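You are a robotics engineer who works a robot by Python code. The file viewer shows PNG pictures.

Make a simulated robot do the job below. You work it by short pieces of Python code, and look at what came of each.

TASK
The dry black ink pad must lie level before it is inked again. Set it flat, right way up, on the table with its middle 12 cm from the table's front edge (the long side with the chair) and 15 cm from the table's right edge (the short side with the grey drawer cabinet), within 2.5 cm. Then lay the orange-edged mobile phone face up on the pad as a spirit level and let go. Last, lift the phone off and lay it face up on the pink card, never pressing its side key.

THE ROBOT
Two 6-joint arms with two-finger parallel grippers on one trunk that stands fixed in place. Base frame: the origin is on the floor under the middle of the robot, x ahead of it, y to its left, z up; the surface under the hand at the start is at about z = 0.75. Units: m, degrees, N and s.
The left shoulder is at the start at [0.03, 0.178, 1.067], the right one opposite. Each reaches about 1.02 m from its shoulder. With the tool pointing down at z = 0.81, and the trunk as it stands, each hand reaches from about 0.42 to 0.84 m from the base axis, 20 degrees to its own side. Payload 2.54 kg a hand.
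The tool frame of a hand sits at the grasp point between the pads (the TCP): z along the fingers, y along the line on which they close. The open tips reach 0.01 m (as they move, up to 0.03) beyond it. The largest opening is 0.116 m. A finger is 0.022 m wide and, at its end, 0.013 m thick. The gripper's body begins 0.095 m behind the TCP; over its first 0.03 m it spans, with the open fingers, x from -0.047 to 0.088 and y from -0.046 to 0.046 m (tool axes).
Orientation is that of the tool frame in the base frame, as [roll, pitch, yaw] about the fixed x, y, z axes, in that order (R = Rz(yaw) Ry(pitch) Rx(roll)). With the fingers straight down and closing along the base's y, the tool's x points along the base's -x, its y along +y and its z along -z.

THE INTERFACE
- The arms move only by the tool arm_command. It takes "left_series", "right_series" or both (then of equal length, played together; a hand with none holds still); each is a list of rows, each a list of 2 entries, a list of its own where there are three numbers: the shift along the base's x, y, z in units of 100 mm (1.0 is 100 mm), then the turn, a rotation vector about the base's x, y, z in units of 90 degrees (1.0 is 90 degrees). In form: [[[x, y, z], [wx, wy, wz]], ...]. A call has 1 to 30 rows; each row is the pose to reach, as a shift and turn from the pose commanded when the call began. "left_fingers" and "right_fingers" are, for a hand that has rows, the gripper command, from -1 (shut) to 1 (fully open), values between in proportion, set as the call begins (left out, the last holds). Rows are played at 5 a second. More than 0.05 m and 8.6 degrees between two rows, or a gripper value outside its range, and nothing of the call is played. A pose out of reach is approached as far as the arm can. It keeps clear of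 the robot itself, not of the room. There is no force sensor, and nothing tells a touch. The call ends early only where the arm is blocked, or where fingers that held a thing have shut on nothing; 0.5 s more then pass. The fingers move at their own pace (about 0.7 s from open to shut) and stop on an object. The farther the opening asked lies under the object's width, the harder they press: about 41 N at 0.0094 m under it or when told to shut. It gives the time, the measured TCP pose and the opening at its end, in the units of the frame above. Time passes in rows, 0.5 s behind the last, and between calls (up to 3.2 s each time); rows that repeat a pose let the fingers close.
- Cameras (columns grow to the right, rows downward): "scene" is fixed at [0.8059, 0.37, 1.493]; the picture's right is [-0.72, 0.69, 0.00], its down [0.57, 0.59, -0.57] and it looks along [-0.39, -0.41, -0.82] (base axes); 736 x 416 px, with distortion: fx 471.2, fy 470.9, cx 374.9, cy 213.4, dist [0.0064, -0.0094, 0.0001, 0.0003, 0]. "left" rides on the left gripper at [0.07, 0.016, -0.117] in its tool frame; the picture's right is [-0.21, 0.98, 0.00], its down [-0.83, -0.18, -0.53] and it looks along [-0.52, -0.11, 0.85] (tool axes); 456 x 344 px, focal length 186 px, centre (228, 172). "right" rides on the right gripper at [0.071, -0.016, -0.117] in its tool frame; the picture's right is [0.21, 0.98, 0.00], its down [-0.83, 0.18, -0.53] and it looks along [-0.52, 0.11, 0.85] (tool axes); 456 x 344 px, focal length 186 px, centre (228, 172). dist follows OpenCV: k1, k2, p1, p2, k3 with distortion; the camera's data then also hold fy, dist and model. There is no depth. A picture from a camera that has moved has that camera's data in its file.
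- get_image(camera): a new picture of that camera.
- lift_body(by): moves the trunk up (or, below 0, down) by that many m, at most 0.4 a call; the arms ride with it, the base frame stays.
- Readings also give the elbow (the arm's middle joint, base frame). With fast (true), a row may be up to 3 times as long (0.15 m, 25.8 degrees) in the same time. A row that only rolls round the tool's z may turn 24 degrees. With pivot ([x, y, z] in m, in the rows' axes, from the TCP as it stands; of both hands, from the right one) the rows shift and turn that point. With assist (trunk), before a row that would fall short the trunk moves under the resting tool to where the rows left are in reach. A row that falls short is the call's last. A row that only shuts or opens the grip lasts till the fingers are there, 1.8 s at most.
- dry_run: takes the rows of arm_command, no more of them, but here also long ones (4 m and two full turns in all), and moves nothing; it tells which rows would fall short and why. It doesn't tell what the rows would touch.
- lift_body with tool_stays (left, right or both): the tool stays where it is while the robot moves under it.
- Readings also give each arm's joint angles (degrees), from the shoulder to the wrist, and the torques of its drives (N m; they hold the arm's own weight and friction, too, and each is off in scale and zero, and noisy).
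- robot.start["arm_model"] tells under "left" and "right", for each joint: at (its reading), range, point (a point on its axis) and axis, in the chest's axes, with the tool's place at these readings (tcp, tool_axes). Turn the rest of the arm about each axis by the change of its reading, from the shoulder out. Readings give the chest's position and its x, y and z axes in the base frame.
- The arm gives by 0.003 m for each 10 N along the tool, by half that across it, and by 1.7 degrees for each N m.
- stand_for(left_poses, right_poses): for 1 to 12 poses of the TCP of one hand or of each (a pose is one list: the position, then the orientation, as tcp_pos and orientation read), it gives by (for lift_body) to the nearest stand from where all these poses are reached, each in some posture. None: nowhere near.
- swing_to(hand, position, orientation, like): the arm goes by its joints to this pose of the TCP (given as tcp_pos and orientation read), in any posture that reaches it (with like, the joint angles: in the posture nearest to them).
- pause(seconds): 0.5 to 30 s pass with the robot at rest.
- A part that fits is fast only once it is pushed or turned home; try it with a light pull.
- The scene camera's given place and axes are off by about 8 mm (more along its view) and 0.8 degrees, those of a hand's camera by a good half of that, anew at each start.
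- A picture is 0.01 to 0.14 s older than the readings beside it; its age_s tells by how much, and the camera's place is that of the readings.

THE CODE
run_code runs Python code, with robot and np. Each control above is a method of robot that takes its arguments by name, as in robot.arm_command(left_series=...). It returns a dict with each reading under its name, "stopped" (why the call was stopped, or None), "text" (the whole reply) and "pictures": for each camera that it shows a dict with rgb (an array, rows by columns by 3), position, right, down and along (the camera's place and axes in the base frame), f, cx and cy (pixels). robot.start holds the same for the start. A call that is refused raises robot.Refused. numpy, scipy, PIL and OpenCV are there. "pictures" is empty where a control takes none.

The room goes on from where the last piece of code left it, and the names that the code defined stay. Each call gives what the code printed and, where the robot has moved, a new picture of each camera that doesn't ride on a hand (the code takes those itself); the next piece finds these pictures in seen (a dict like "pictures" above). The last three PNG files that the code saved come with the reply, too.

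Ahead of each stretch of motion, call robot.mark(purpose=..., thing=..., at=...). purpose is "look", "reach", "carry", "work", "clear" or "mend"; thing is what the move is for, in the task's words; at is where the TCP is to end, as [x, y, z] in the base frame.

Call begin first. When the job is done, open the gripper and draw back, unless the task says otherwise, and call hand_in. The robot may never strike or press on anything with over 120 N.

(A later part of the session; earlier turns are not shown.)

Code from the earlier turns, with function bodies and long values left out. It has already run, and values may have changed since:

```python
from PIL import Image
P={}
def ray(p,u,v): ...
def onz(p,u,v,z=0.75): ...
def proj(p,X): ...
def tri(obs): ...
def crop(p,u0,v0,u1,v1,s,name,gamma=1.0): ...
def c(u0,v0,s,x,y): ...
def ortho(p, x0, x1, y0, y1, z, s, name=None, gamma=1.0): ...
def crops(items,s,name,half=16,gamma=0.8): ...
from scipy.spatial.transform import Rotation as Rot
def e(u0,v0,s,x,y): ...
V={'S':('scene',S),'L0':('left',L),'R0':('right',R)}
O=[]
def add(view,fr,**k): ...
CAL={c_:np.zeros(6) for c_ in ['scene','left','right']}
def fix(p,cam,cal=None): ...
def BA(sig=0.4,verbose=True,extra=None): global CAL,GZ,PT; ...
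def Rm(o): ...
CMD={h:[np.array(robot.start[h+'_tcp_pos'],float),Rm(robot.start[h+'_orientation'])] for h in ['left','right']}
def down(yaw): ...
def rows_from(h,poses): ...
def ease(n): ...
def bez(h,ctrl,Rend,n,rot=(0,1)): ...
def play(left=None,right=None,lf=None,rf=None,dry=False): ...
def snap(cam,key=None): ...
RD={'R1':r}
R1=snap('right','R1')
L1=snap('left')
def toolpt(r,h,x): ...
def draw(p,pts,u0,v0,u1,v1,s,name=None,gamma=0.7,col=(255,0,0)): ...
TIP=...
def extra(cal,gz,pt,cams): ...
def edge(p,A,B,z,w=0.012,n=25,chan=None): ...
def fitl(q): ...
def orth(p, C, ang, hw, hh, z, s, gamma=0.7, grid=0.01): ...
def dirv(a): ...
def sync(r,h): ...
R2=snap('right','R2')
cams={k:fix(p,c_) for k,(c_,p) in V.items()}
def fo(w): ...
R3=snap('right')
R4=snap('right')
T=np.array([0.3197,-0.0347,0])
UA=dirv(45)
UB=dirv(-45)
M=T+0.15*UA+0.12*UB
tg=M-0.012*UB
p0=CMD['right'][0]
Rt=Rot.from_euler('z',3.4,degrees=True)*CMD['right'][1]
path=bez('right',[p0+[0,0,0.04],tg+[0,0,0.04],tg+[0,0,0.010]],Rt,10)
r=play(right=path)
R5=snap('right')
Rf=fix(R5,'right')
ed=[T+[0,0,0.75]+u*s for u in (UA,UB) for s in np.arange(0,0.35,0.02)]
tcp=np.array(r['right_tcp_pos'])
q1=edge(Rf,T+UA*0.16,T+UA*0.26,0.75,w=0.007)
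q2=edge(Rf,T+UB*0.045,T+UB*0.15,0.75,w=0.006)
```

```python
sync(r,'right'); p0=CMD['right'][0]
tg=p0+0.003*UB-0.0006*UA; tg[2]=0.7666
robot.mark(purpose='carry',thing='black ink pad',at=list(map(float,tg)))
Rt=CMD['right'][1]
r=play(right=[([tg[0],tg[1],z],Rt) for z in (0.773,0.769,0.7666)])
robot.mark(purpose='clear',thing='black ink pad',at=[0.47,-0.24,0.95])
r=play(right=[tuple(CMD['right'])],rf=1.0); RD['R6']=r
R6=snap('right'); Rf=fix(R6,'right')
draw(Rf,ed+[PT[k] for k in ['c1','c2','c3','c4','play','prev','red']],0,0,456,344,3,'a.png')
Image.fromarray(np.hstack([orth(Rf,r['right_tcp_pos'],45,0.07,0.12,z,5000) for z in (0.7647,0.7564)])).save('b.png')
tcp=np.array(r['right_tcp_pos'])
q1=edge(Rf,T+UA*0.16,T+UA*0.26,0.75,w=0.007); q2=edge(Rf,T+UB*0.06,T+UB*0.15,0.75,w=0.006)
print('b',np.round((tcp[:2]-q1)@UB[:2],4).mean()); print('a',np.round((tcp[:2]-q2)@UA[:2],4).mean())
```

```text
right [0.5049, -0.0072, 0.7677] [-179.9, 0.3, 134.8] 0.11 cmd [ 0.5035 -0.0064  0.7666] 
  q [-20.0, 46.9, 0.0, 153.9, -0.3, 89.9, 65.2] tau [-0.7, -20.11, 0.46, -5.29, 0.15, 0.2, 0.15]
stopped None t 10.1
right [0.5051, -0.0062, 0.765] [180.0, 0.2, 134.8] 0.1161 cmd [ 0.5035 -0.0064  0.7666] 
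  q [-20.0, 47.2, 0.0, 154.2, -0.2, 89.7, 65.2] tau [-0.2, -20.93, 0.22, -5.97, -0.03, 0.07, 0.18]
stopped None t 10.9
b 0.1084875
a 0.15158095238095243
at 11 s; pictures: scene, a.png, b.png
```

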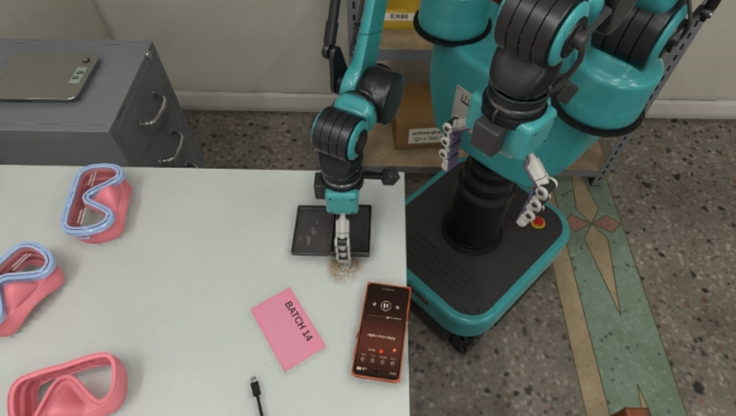

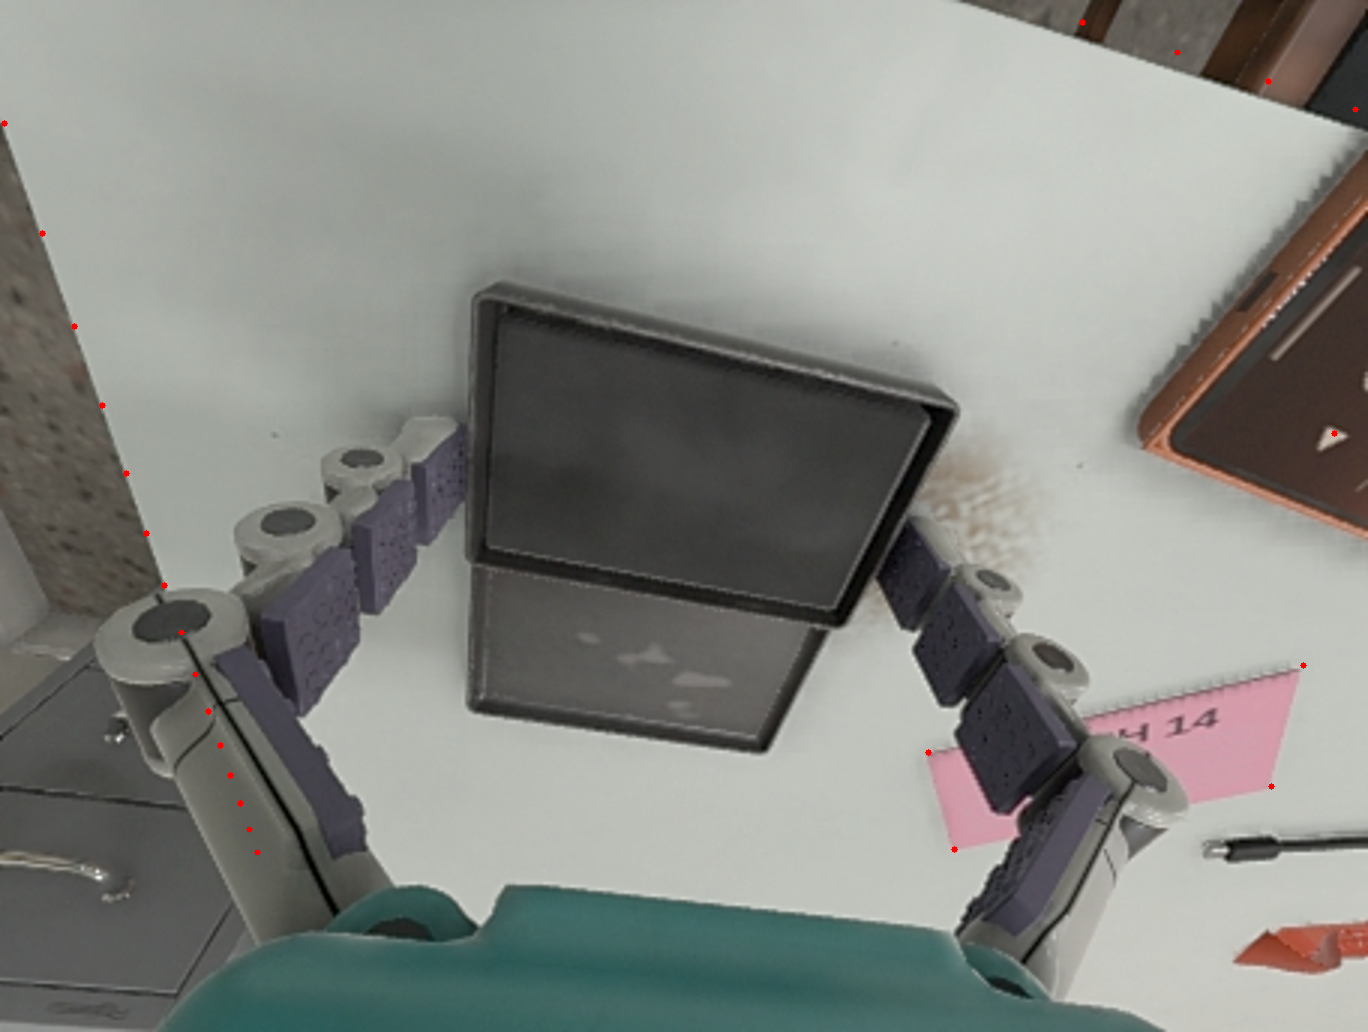

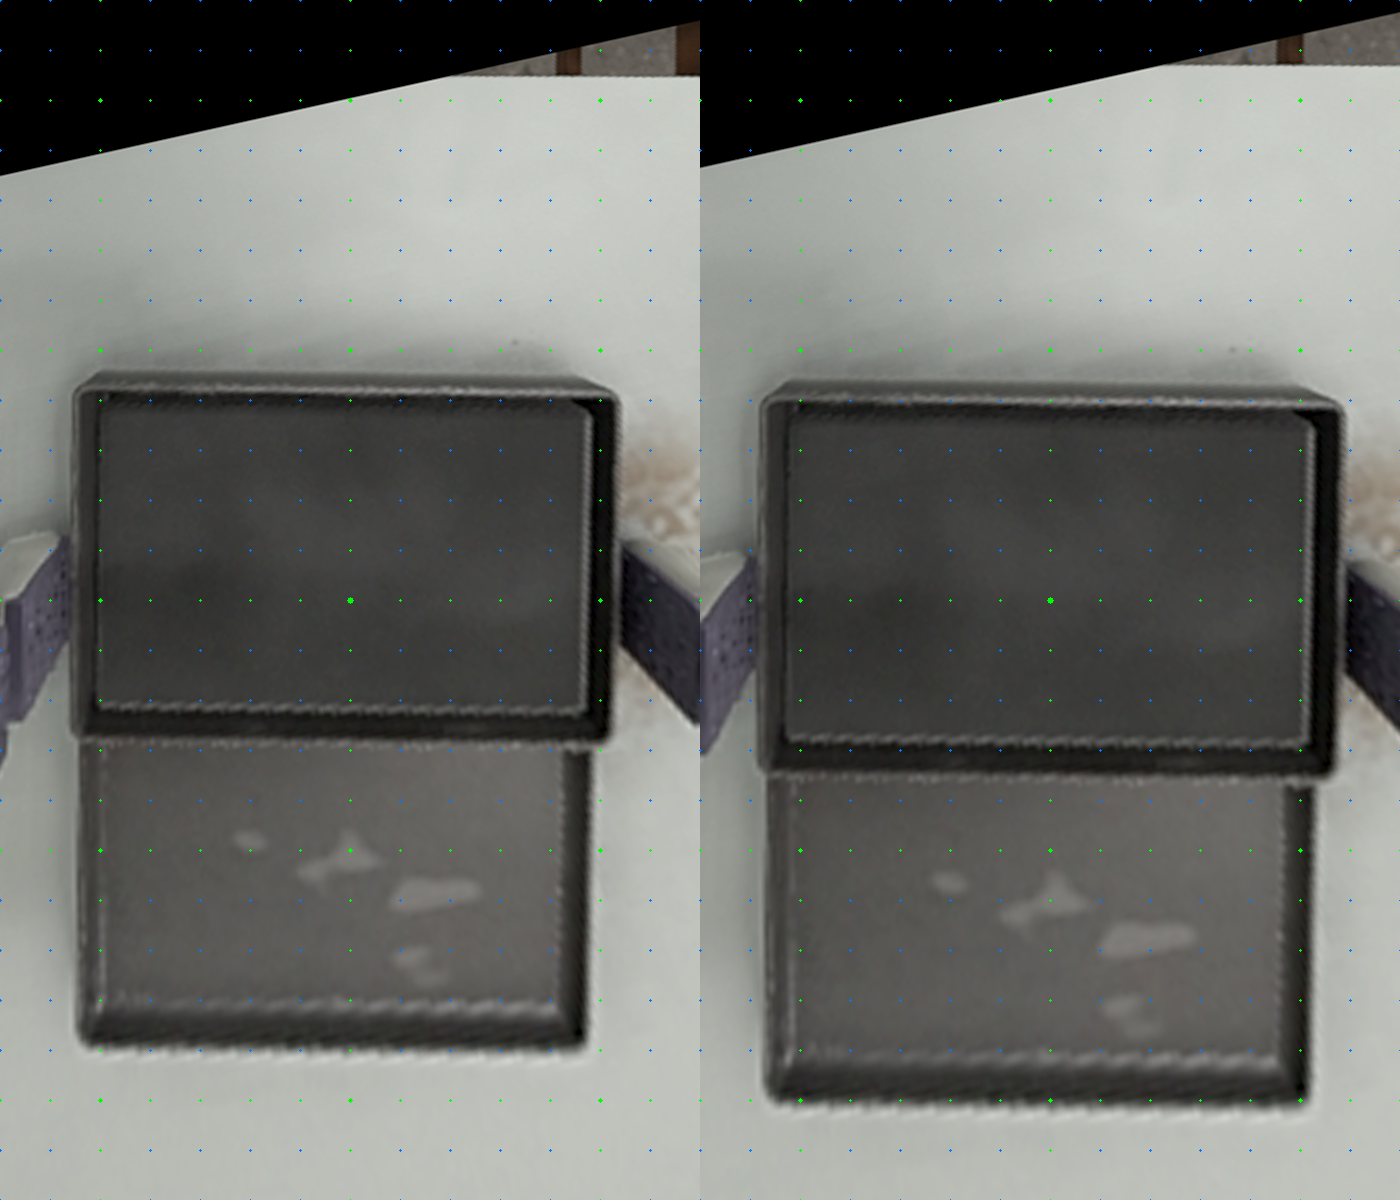

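```python
p0=CMD['right'][0]
pathR=bez('right',[p0+[0,0,0.09],p0+[0,0,0.16],[0.48,-0.23,0.93]],down(-25),11,rot=(0.2,1))
robot.mark(purpose='clear',thing='black ink pad',at=[0.48,-0.23,0.93])
print(np.round([p for p,_ in pathR],3))
r=play(right=pathR); RD['R7']=r
R7=snap('right'); S7=snap('scene'); L7=snap('left')
phc=np.array([0.587,0.174,0])+0.0075*dirv(39)-0.0005*dirv(129)
Image.fromarray(np.vstack([orth(fix(p,c_),phc,37.3,0.1,0.055,0.7584,5000) for p,c_ in [(S7,'scene'),(L7,'left')]])).save('a.png')
Image.fromarray(np.hstack([orth(fix(p,c_),M,45,0.17,0.14,0.7647,2000) for p,c_ in [(S7,'scene'),(R7,'right')]])).save('b.png')
```

```text
[[ 0.503 -0.006  0.774]
 [ 0.503 -0.007  0.795]
 [ 0.503 -0.009  0.826]
 [ 0.502 -0.021  0.863]
 [ 0.499 -0.05   0.894]
 [ 0.495 -0.091  0.913]
 [ 0.49  -0.132  0.922]
 [ 0.486 -0.171  0.927]
 [ 0.483 -0.202  0.929]
 [ 0.481 -0.222  0.93 ]
 [ 0.48  -0.23   0.93 ]]
right [0.4799, -0.2293, 0.9298] [180.0, -0.2, 154.9] 0.1161 cmd [ 0.48 -0.23  0.93] 
  q [6.6, 18.9, 0.0, 133.4, 0.1, 90.1, 18.5] tau [0.13, -15.55, 0.45, -8.73, 0.07, 0.11, 0.14]
stopped None t 13.7
at 14 s; pictures: scene, a.png, b.png
```

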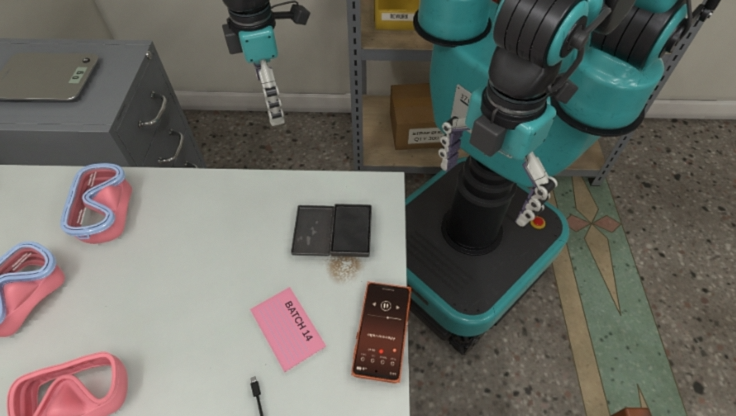

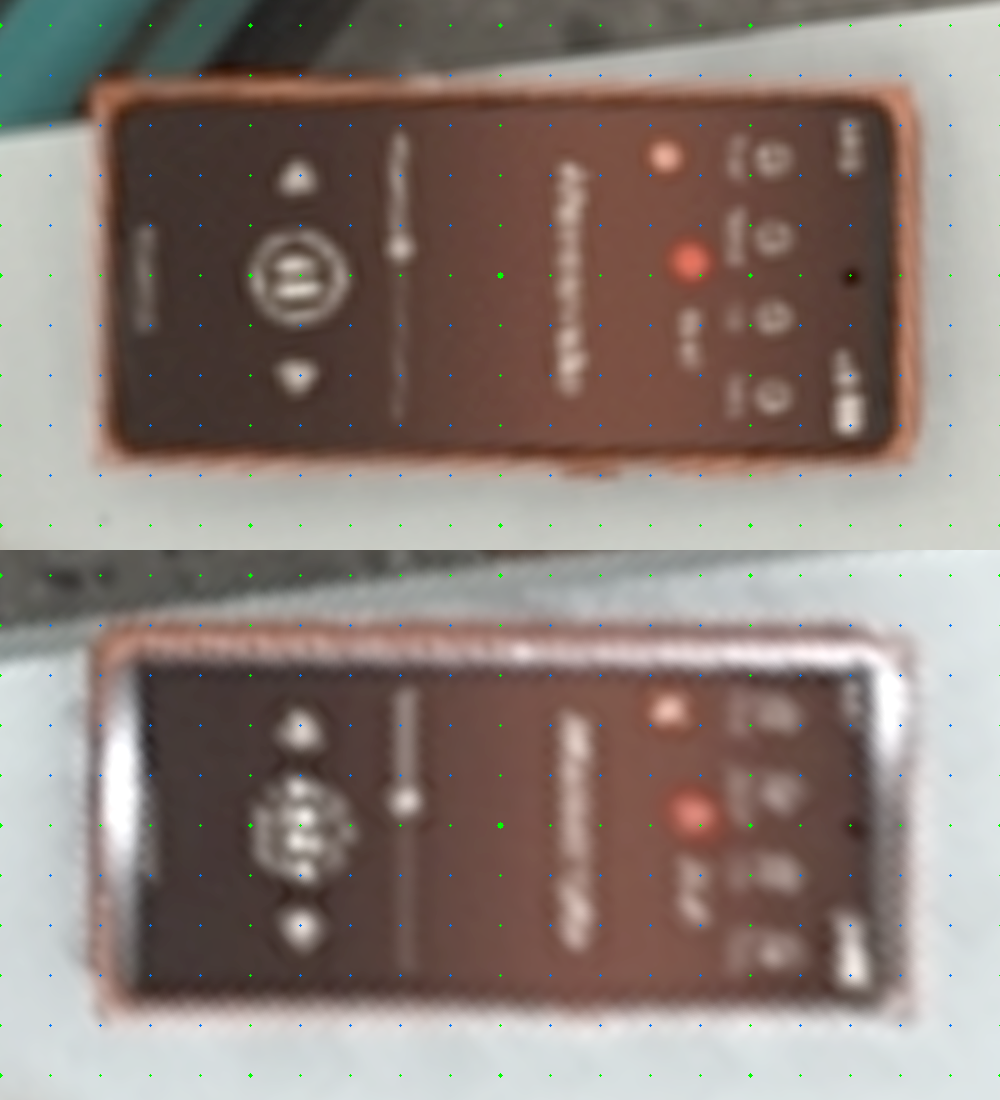

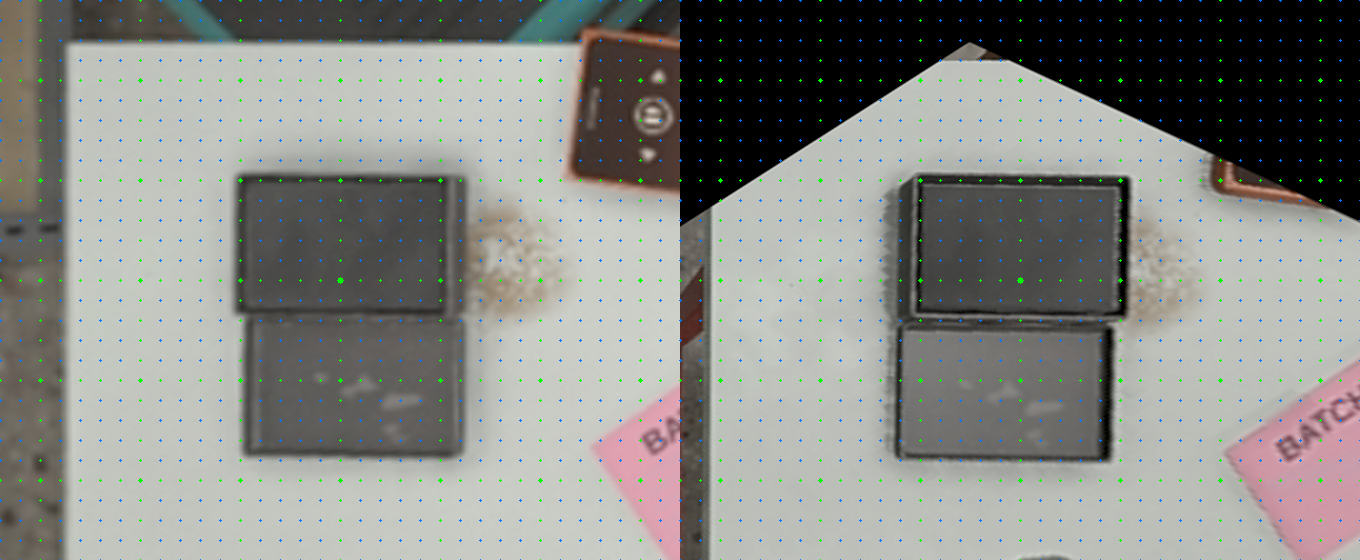

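```python
sync(r,'left')
gp=phc-0.009*dirv(37.3)
robot.mark(purpose='reach',thing='orange-edged mobile phone',at=[float(gp[0]),float(gp[1]),0.775])
path=bez('left',[[gp[0],gp[1],0.92],[gp[0],gp[1],0.803]],down(37.1),11,rot=(0,0.95))
r=play(left=path,lf=fo(0.092)); RD['L2']=r
L2=snap('left','L2'); S8=snap('scene'); R8=snap('right')
Lf=fix(L2,'left')
draw(Lf,ed+[PT[k] for k in ['c1','c2','c3','c4','play','prev','red','nxt','org','sl','plug']],0,0,456,344,3,'a.png')
Image.fromarray(orth(Lf,phc,37.3,0.1,0.07,0.7584,6000)).save('b.png')
w=r['left_opening']/2
tp=[toolpt(r,'left',[x,y,0.02]) for x in(-0.011,0.011) for y in(-w,w)]
Image.fromarray(np.hstack([draw(fix(R8,'right'),tp,356,150,456,250,7),draw(fix(S8,'scene'),tp,335,290,435,390,7)])).save('c.png')
```

```text
left [0.5848, 0.1706, 0.8048] [-179.8, -0.1, -143.2] 0.0922 cmd [0.586  0.1729 0.803 ] 
  q [-0.4, 46.0, 0.0, 142.8, 0.2, 89.8, 37.2] tau [-0.37, -23.36, -0.24, -8.79, 0.09, 0.09, 0.01]
stopped None t 17.1
at 17 s; pictures: scene, a.png, b.png, c.png
```

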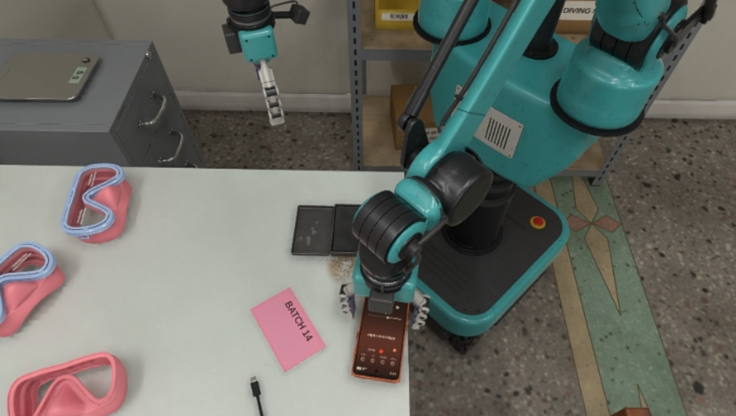

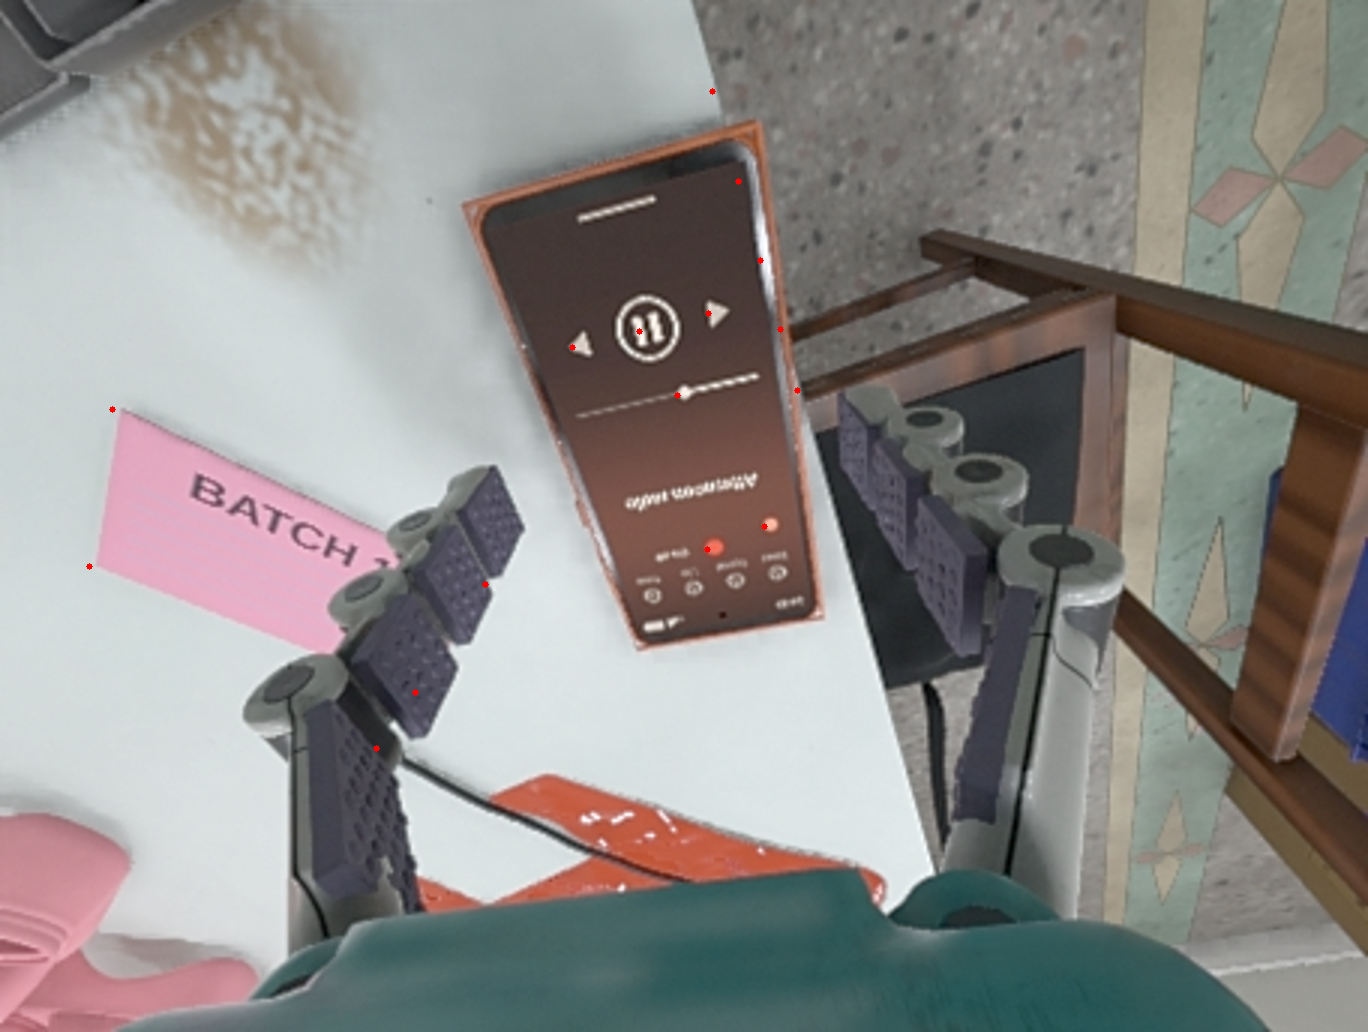

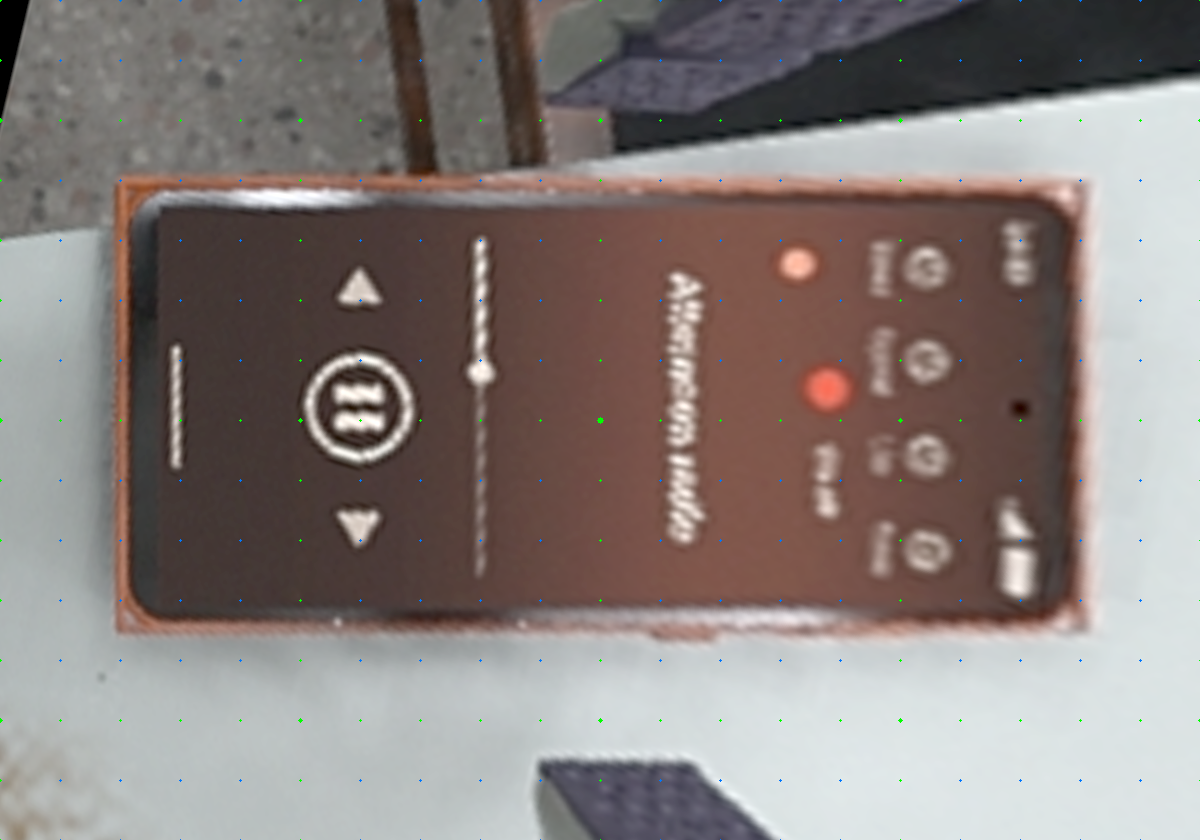

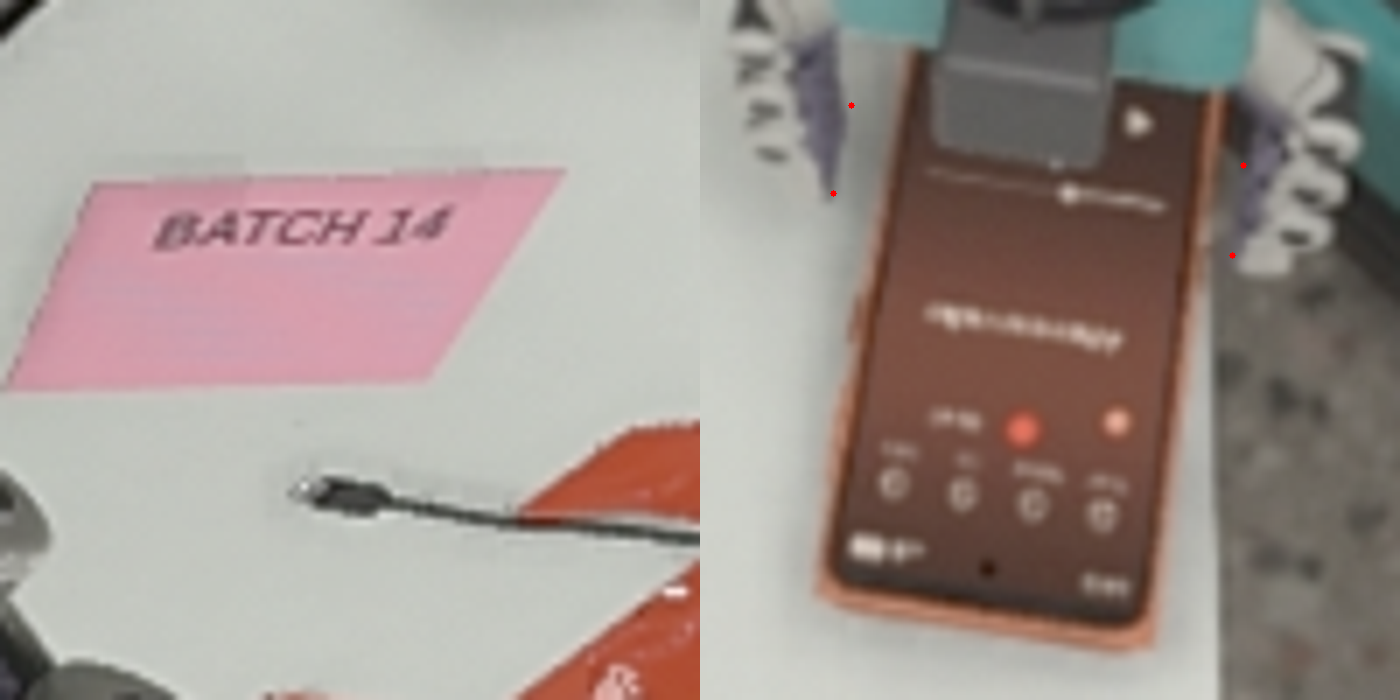

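```python
add('L2',(0,0,3),play=(647.5,328.5),prev=(581.5,345.5),nxt=(715.5,313),sl=(685,392.5),red=(714.5,547),org=(770.5,524),c1=(121,407),c4=(96,566))
V['R8']=('right',R8)
add('R8',(356,150,7),c1=(92,184),c2=(570,169),c3=(431,381),c4=(3,391))
add('R5',(356,90,10),play=(922,302),prev=(688,531))
add('R5',(0,0,3),c1=(912,730),c2=(1261,647),c3=(1237,765),c4=(938,826))
BA(extra=extra)
cams={k:fix(p,c_) for k,(c_,p) in V.items()}
def tipz(p,rd,h,obs):
    w=rd[h+'_opening']/2; out=[]
    Rr=Rm(rd[h+'_orientation']); t=np.array(rd[h+'_tcp_pos'])
    for sy,uv in obs:
        o,d=ray(p,*uv); o=Rr.inv().apply(o-t); d=Rr.inv().apply(d)
        out.append(o+d*(sy*w-o[1])/d[1])
    return np.round(np.array(out)*1000,1)
print(tipz(cams['L2'],RD['L2'],'left',[(-1,e(0,0,3,496,465)),(-1,e(0,0,3,526,527)),(1,e(0,0,3,837,393)),(1,e(0,0,3,838,467))]))
print(tipz(cams['L1'],RD['R1'],'left',[(np.sign(t[3][1]),t[4]) for t in TIP[4:]]))
Image.fromarray(np.hstack([draw(cams['L2'],[],70,140,190,260,6),draw(cams['L2'],[],265,110,385,230,6)])).save('a.png')
Image.fromarray(np.hstack([draw(cams['L1'],[],40,155,170,285,6),draw(cams['L1'],[],295,105,425,235,6)])).save('b.png')
```

```text
scene [ 8.2 -0.6 -9.2] [ 0.46  0.07 -0.19]
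left [3.3 1.4 1.7] [-0.04  0.19  0.09]
right [-1.7 -0.9 -5.3] [ 0.32  0.22 -0.66]
{'lf': (np.float64(0.7517), np.float64(0.001)), 'lid': (np.float64(0.758), np.float64(0.0009)), 'pad': (np.float64(0.7658), np.float64(0.0008)), 'ph': (np.float64(0.7594), np.float64(0.0008)), 't': (np.float64(0.7513), np.float64(0.0007))}
T [ 0.3196 -0.0354  0.7512] [0.5 0.6 0.7]
c1 [0.6537 0.0105 0.7513] [0.5 0.3 0.7]
c2 [0.6755 0.1354 0.7513] [0.6 0.4 0.7]
c3 [0.7504 0.1222 0.7513] [0.7 0.4 0.7]
c4 [ 0.7292 -0.0031  0.7513] [0.7 0.4 0.7]
lE [ 0.5922 -0.1685  0.758 ] [0.8 0.8 0.9]
lF [ 0.6668 -0.0924  0.758 ] [0.8 0.8 0.9]
mE [ 0.6531 -0.1702  0.758 ] [0.6 0.8 0.9]
mF [ 0.7343 -0.0975  0.758 ] [0.8 0.6 0.9]
nxt [0.5476 0.1698 0.7594] [0.4 0.4 0.8]
org [0.6028 0.2179 0.7594] [0.6 0.5 0.8]
pA [ 0.4924 -0.0671  0.7658] [0.8 0.8 0.8]
pB [0.5656 0.0074 0.7658] [0.8 0.8 0.8]
pC [ 0.6154 -0.0415  0.7658] [0.7 0.7 0.8]
pD [ 0.5413 -0.1162  0.7658] [0.8 0.8 0.8]
play [0.5598 0.1539 0.7594] [0.4 0.4 0.8]
plug [0.7978 0.112  0.752 ] [0.8 0.5 0.9]
prev [0.5719 0.1383 0.7594] [0.4 0.4 0.8]
qA [ 0.5585 -0.063   0.7657] [0.4 0.5 0.8]
qB [0.6398 0.0095 0.7658] [0.5 0.4 0.8]
qC [ 0.6863 -0.0437  0.7657] [0.7 0.5 0.8]
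qD [ 0.6054 -0.1152  0.7658] [0.6 0.7 0.8]
red [0.6196 0.2045 0.7594] [0.6 0.5 0.8]
s1 [ 0.6548 -0.1174  0.7517] [0.6 0.7 1. ]
s2 [ 0.6926 -0.0987  0.7517] [0.7 0.6 1. ]
sl [0.5721 0.1715 0.7594] [0.5 0.4 0.8]
rms 0.3721608808889205 [('R1', 'qA', array([-0.4,  1. ])), ('R1', 'qC', array([0.7, 0.9])), ('R1', 'qD', array([-1. ,  1.4])), ('R1', 'mE', array([-0.1,  1.2])), ('R1', 'mF', array([-0. ,  0.9])), ('S', 'qA', array([-0.1, -1. ])), ('S', 'qC', array([-0.4, -0.8])), ('R1', 'c2', array([0.1, 0.9])), ('R2', 'qD', array([ 1. , -0.6])), ('R5', 'play', array([ 0. , -0.8]))]
[[  7.8 -46.1  24.3]
 [-14.5 -46.1  25.7]
 [ 13.7  46.1  11.1]
 [ -9.5  46.1  17. ]]
[[ 11.7 -58.    7.5]
 [-10.3 -58.    7.9]
 [ 11.3  58.   10.3]
 [-11.6  58.   11. ]]
at 17 s; pictures: a.png, b.png
```

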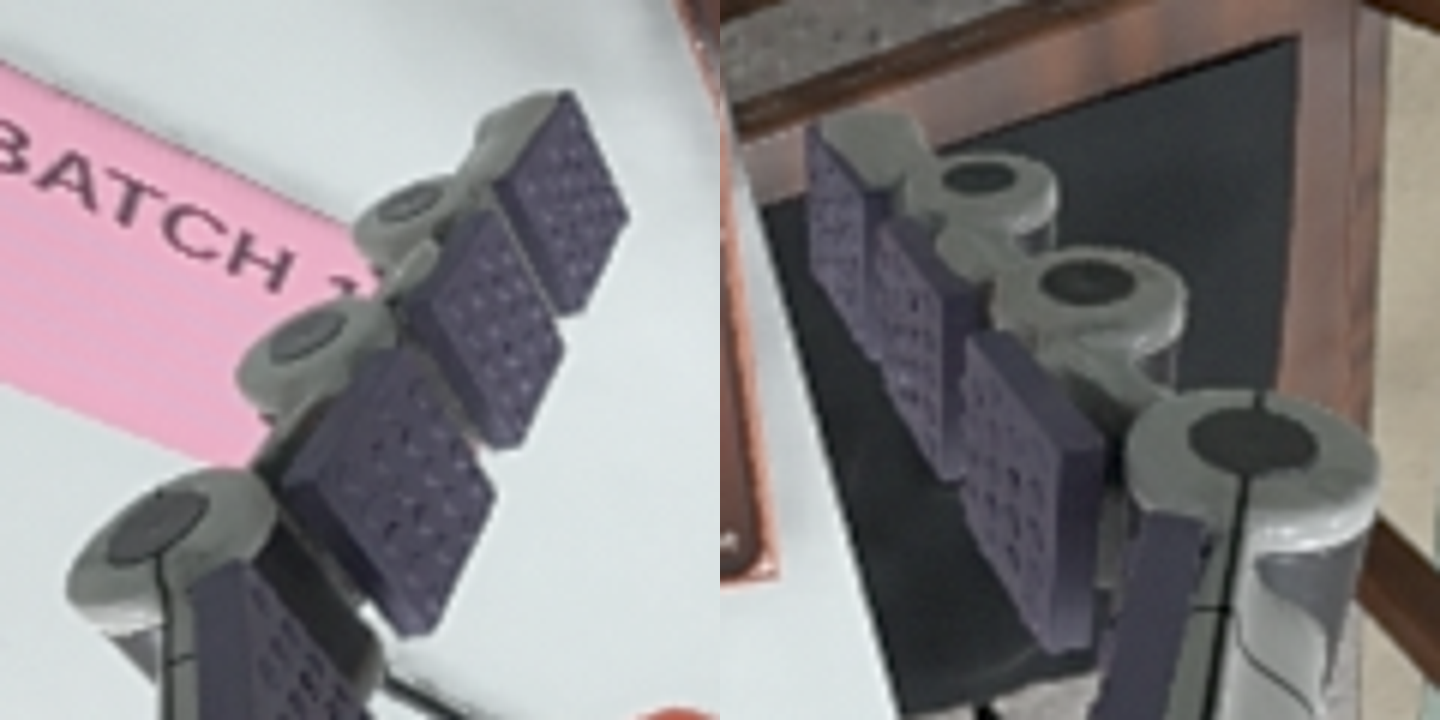

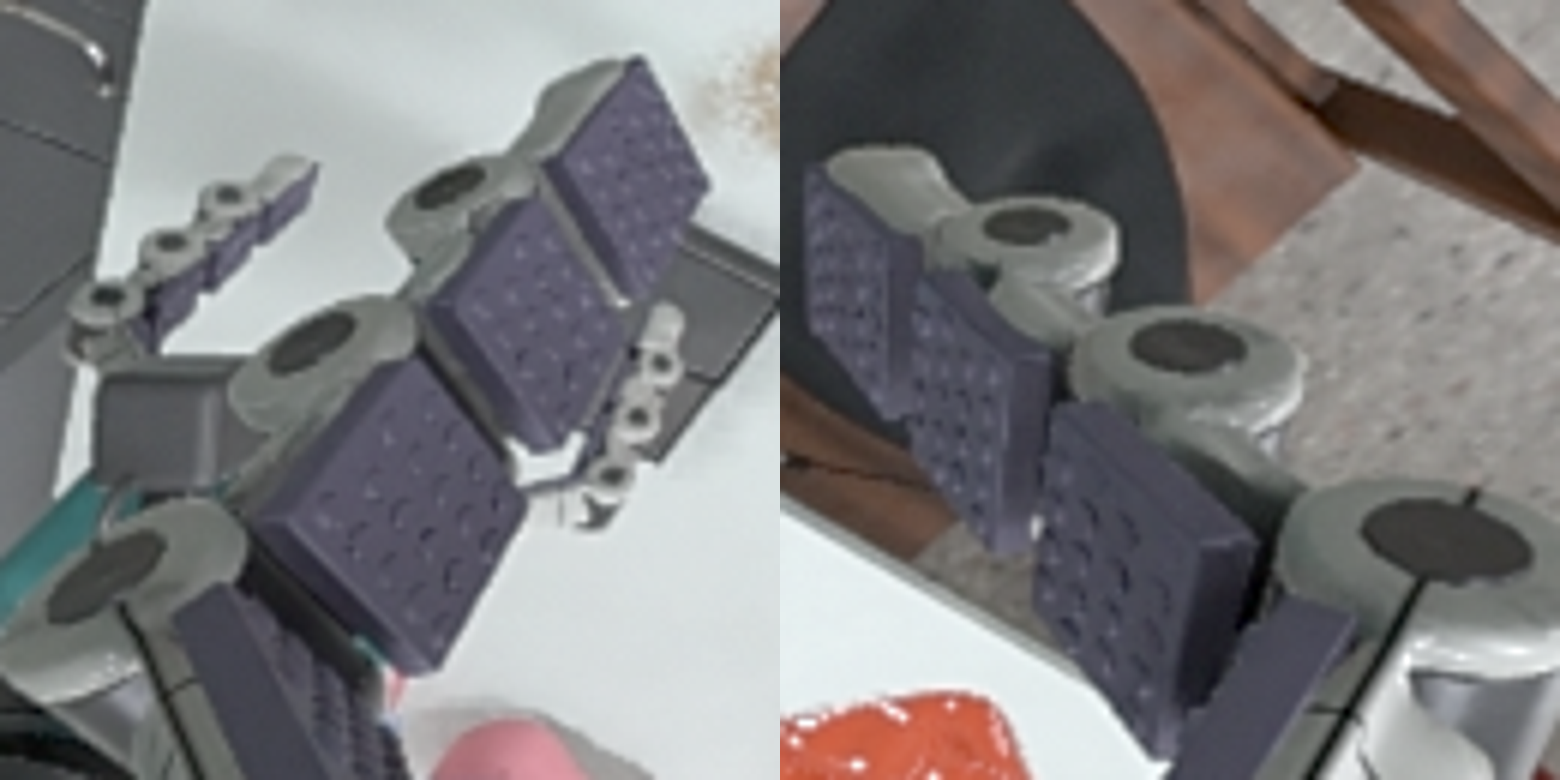

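```python
def onx(p,rd,h,x,uv):
    Rr=Rm(rd[h+'_orientation']); t=np.array(rd[h+'_tcp_pos'])
    o,d=ray(p,*uv); o=Rr.inv().apply(o-t); d=Rr.inv().apply(d)
    return np.round((o+d*(x-o[0])/d[0])*1000,1)
A2=[(0.011,e(70,140,6,571,89)),(-0.011,e(70,140,6,631,214)),(0.012,e(70,140,6,408,204)),(0.013,e(70,140,6,308,337)),(0.014,e(70,140,6,157,527)),
(0.011,e(265,110,6,807-720,127)),(-0.011,e(265,110,6,808-720,275)),(0.012,e(265,110,6,979-720,178)),(0.013,e(265,110,6,1087-720,284)),(0.014,e(265,110,6,1252-720,441))]
A1=[(0.011,e(40,155,6,641,55)),(-0.011,e(40,155,6,712,187)),(0.012,e(40,155,6,450,187)),(0.013,e(40,155,6,312,342)),(0.014,e(40,155,6,107,577)),
(0.011,e(295,105,6,805-780,164)),(-0.011,e(295,105,6,806-780,328)),(0.012,e(295,105,6,1025-780,227)),(0.013,e(295,105,6,1187-780,346)),(0.014,e(295,105,6,1447-780,540))]
for a1,a2 in zip(A1,A2):
    x1=onx(cams['L1'],RD['R1'],'left',*a1); x2=onx(cams['L2'],RD['L2'],'left',*a2); print(x1,x2,x2-x1)
print('right open vs gripping')
for a1,a2,x in [((362,458),(388,453),0.012),((287,521),(322,513),0.013),((171,621),(221,605),0.014),((991,581),(973,567),0.012),((1053,657),(1027,638),0.013),((1139,769),(1105,744),0.014)]:
    x1=onx(fix(R3,'right'),RD['R3'],'right',x,e(0,0,3,*a1)); x2=onx(fix(R4,'right'),RD['R4'],'right',x,e(0,0,3,*a2)); print(x1,x2,x2-x1)
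Image.fromarray(orth(cams['L2'],RD['L2']['left_tcp_pos'],37.3,0.1,0.07,GZ['ph'],6000)).save('b.png')
```

```text
[ 11.  -59.    8.9] [ 11.  -42.7  17. ] [ 0.  16.3  8.1]
[-11.  -58.8   9. ] [-11.  -43.4  19.7] [ 0.  15.4 10.7]
[ 12.  -70.8 -17.7] [ 12.  -54.4  -8.6] [ 0.  16.4  9.1]
[ 13.  -69.8 -42.8] [ 13.  -53.1 -33.6] [ 0.  16.7  9.2]
[ 14.  -68.4 -67.6] [ 14.  -52.6 -57.3] [ 0.  15.8 10.3]
[11.  58.2 11.2] [11.  47.7 17.1] [  0.  -10.5   5.9]
[-11.   57.7   9.9] [-11.   46.8  19.3] [  0.  -10.9   9.4]
[ 12.   70.6 -16. ] [12.  59.5 -7.8] [  0.  -11.1   8.2]
[ 13.   70.7 -41.3] [ 13.   59.3 -32.9] [  0.  -11.4   8.4]
[ 14.   70.6 -66.1] [ 14.   59.3 -56.6] [  0.  -11.3   9.5]
right open vs gripping
[ 12.  -69.8 -21.8] [ 12.  -66.6 -17.7] [0.  3.2 4.1]
[ 13.  -69.4 -46.6] [ 13.  -66.2 -42.6] [0.  3.2 4. ]
[ 14.  -68.8 -70.8] [ 14.  -65.8 -66.7] [0.  3.  4.1]
[ 12.   67.8 -21.3] [ 12.   65.6 -16.5] [ 0.  -2.2  4.8]
[ 13.   67.8 -45.6] [ 13.   64.9 -41. ] [ 0.  -2.9  4.6]
[ 14.   66.7 -69.7] [ 14.   63.7 -65.7] [ 0. -3.  4.]
at 17 s; pictures: b.png
```

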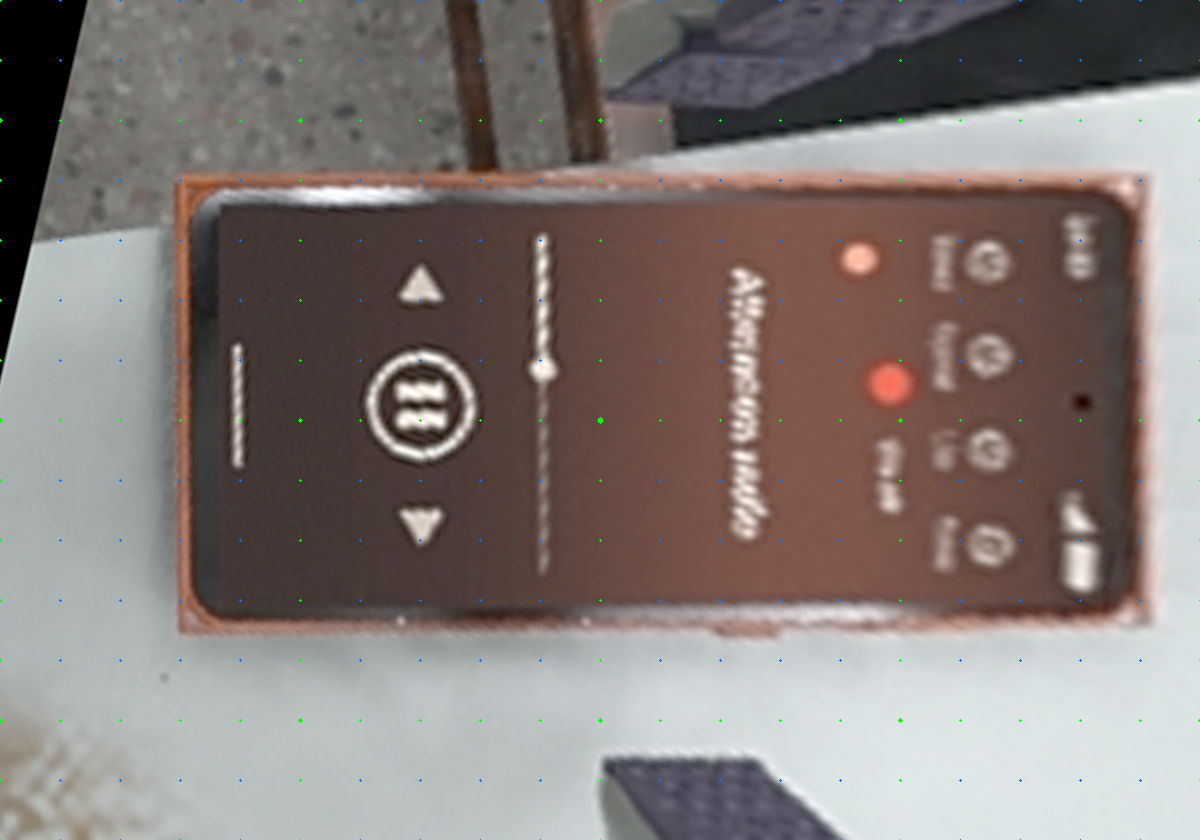

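```python
MNT={}
for h in ['left','right']:
    p=P[h]; Rr=Rm(robot.start[h+'_orientation']); t=np.array(robot.start[h+'_tcp_pos'])
    Mx=np.stack([p['right'],p['down'],p['along']],1)
    MNT[h]=(Rr.inv().apply(p['position']-t),Rr.inv()*Rot.from_matrix(Mx)); print(h,MNT[h][0],np.round(MNT[h][1].as_matrix().T,3))
def rd_of(p,h,w=0.116):
    Rc=Rot.from_matrix(np.stack([p['right'],p['down'],p['along']],1)); Rr=Rc*MNT[h][1].inv()
    return {h+'_tcp_pos':p['position']-Rr.apply(MNT[h][0]),h+'_orientation':Rr.as_euler('xyz',degrees=True),h+'_opening':w}
for k,p,h in [('R1',R1,'right'),('R2',R2,'right'),('R3',R3,'right'),('R4',R4,'right'),('R5',R5,'right'),('R6',R6,'right'),('R7',R7,'right'),('L2',R8,'right'),('R1',L1,'left'),('R7',L7,'left'),('L2',L2,'left')]:
    d=rd_of(p,h); print(k,h,np.round(d[h+'_tcp_pos'],4),np.round((d[h+'_tcp_pos']-RD[k][h+'_tcp_pos'])*1000,1),np.round(d[h+'_orientation'],1))
```

```text
left [ 0.07110514  0.01540501 -0.11744937] [[-0.214  0.977  0.002]
 [-0.826 -0.179 -0.535]
 [-0.522 -0.116  0.845]]
right [ 0.07080462 -0.01540449 -0.11714989] [[ 0.215  0.977 -0.003]
 [-0.825  0.18  -0.535]
 [-0.522  0.117  0.845]]
R1 right [ 0.5578 -0.0616  0.8205] [-2.4  2.5 -1.1] [-179.7    0.   135.6]
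R2 right [ 0.6263 -0.0604  0.7842] [-1.   1.2  0.7] [-179.8    0.2  131.6]
R3 right [ 0.628  -0.0598  0.7675] [-0.7 -0.4  0.3] [-179.7    0.2  131.6]
R4 right [ 0.6281 -0.0602  0.7673] [-0.7 -0.3  0.2] [-179.6    0.2  131.6]
R5 right [ 0.5026 -0.0041  0.7777] [ 0.8 -0.2 -0.5] [-179.9    0.3  134.8]
R6 right [ 0.5046 -0.0063  0.7651] [-0.5 -0.1  0.1] [-180.     0.2  134.8]
R7 right [ 0.4799 -0.2305  0.929 ] [-0.  -1.2 -0.8] [-179.9   -0.3  154.8]
L2 right [ 0.4801 -0.2301  0.9294] [ 0.  -1.1 -0.8] [-179.9   -0.3  154.8]
R1 left [0.4233 0.1998 1.0053] [ 0.1 -0.1  0. ] [179.9  -0.2 180. ]
R7 left [0.4242 0.1986 1.0052] [ 0.9 -0.9 -0.2] [179.8  -0.  180. ]
L2 left [0.5851 0.1735 0.8033] [ 0.3  2.9 -1.5] [-1.799e+02 -1.000e-01 -1.433e+02]
at 17 s; pictures: none, as the robot has not moved
```

```python
for h,sg in [('left',1),('right',-1)]:
    Mx=np.array([[-0.2145*sg,0.9767,0],[-0.8256,-0.1813*sg,-0.5345],[-0.522,-0.1146*sg,0.8452]]).T
    MNT[h]=(np.array([0.0705,0.0157*sg,-0.117]),Rot.from_matrix(Mx))
TIP=[(v,rd_of(V[v][1],h),h,[np.sign(x[0])*0.011,x[1],0.01],uv) for v,rd,h,x,uv in TIP]
O[:]=[o for o in O if o[1] not in ('qA','qB','qC','qD','mE','mF','pA','pB','pC','pD','lE','lF')]
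BA(extra=extra)
cams={k:fix(p,c_) for k,(c_,p) in V.items()}
print(np.round(np.array(extra(CAL,GZ,PT,cams))*0.5,1).reshape(-1,2).tolist())
d1=rd_of(L1,'left'); d2=rd_of(L2,'left',0.0922)
for a1,a2 in zip(A1,A2):
    x1=onx(cams['L1'],d1,'left',*a1); x2=onx(cams['L2'],d2,'left',*a2); print(x1,x2,x2-x1)
print(tipz(cams['L2'],d2,'left',[(-1,A2[0][1]),(-1,A2[1][1]),(1,A2[5][1]),(1,A2[6][1])]))
for a1,a2,x in [((362,458),(388,453),0.012),((287,521),(322,513),0.013),((171,621),(221,605),0.014),((991,581),(973,567),0.012),((1053,657),(1027,638),0.013),((1139,769),(1105,744),0.014)]:
    x1=onx(fix(R3,'right'),rd_of(R3,'right'),'right',x,e(0,0,3,*a1)); x2=onx(fix(R4,'right'),rd_of(R4,'right'),'right',x,e(0,0,3,*a2)); print(x1,x2,x2-x1)
# slope of the first link (its seam line) at 92 mm
print([onx(cams['L2'],d2,'left',0.010,e(0,0,3,*uv)) for uv in [(1046,635),(1030,735),(1006,870)]])
print(d2)
Image.fromarray(orth(cams['L2'],d2['left_tcp_pos'],37.3,0.1,0.07,GZ['ph'],6000)).save('b.png')
```

```text
scene [ 4.5  0.7 -6.3] [ 0.45  0.36 -0.24]
left [2.8 1.2 2.6] [0.05 0.34 0.34]
right [-1.  -3.5 -3.9] [ 0.3   0.22 -0.37]
{'lf': (np.float64(0.7492), np.float64(0.001)), 'ph': (np.float64(0.758), np.float64(0.0006)), 't': (np.float64(0.7498), np.float64(0.0006))}
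T [ 0.319  -0.0339  0.7497] [0.5 0.6 0.6]
c1 [0.6528 0.0113 0.7498] [0.4 0.3 0.6]
c2 [0.6753 0.1359 0.7498] [0.6 0.4 0.6]
c3 [0.7501 0.1225 0.7498] [0.7 0.4 0.6]
c4 [ 0.7283 -0.0028  0.7498] [0.7 0.4 0.6]
nxt [0.5477 0.1702 0.7581] [0.4 0.4 0.6]
org [0.603  0.2183 0.758 ] [0.5 0.4 0.6]
play [0.5596 0.1544 0.758 ] [0.4 0.3 0.6]
plug [0.7973 0.1122 0.7505] [0.8 0.5 0.8]
prev [0.5717 0.1388 0.758 ] [0.4 0.3 0.6]
red [0.6198 0.2047 0.758 ] [0.5 0.4 0.6]
s1 [ 0.6539 -0.1162  0.7492] [0.7 0.7 1. ]
s2 [ 0.6918 -0.0977  0.7492] [0.8 0.6 1. ]
sl [0.5722 0.1718 0.7581] [0.4 0.4 0.6]
rms 0.2395175205766179 [('R1', 'c2', array([-0.,  1.])), ('R8', 'c1', array([ 0.8, -0.4]))]
[[0.0, 0.2], [-0.0, -0.2], [-0.3, -0.6], [-0.1, -0.0], [-0.1, 0.1], [-0.3, 0.2], [-0.0, 0.2], [0.3, -0.1]]
[ 11.  -58.    9.9] [ 11.  -46.   20.6] [ 0.  12.  10.7]
[-11.  -58.   10.3] [-11.  -46.3  22.3] [ 0.  11.7 12. ]
[ 12.  -69.9 -16.3] [ 12.  -58.2  -5.6] [ 0.  11.7 10.7]
[ 13.  -69.1 -41.3] [ 13.  -57.  -31.2] [ 0.  12.1 10.1]
[ 14.  -67.9 -65.9] [ 14.  -56.6 -55.5] [ 0.  11.3 10.4]
[11.  58.2 10.5] [11.  46.6 19.9] [  0.  -11.6   9.4]
[-11.   57.7   9.7] [-11.   45.5  21.3] [  0.  -12.2  11.6]
[ 12.   70.2 -16.4] [12.  58.5 -5.5] [  0.  -11.7  10.9]
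[ 13.   70.  -41.4] [ 13.   58.2 -31.2] [  0.  -11.8  10.2]
[ 14.   69.7 -65.8] [ 14.   58.1 -55.5] [  0.  -11.6  10.3]
[[ 10.9 -46.1  20.7]
 [-10.7 -46.1  21.9]
 [ 11.9  46.1  17.7]
 [-12.8  46.1  24.4]]
[ 12.  -70.5 -16.3] [ 12.  -67.1 -12.4] [0.  3.4 3.9]
[ 13.  -70.3 -41.6] [ 13.  -66.8 -37.8] [0.  3.5 3.8]
[ 14.  -69.8 -66.2] [ 14.  -66.5 -62.4] [0.  3.3 3.8]
[ 12.   69.3 -17.2] [ 12.   67.  -12.6] [ 0.  -2.3  4.6]
[ 13.   69.3 -41.8] [ 13.   66.3 -37.3] [ 0.  -3.   4.5]
[ 14.   68.2 -66.2] [ 14.   65.1 -62.3] [ 0.  -3.1  3.9]
[array([ 10. ,  51.2, -65.7]), array([ 10. ,  42.8, -78.5]), array([ 10. ,  34.4, -90.8])]
{'left_tcp_pos': array([0.58496706, 0.17280568, 0.80382333]), 'left_orientation': array([-1.79792465e+02, -1.09324897e-01, -1.43270375e+02]), 'left_opening': 0.0922}
at 17 s; pictures: b.png
```

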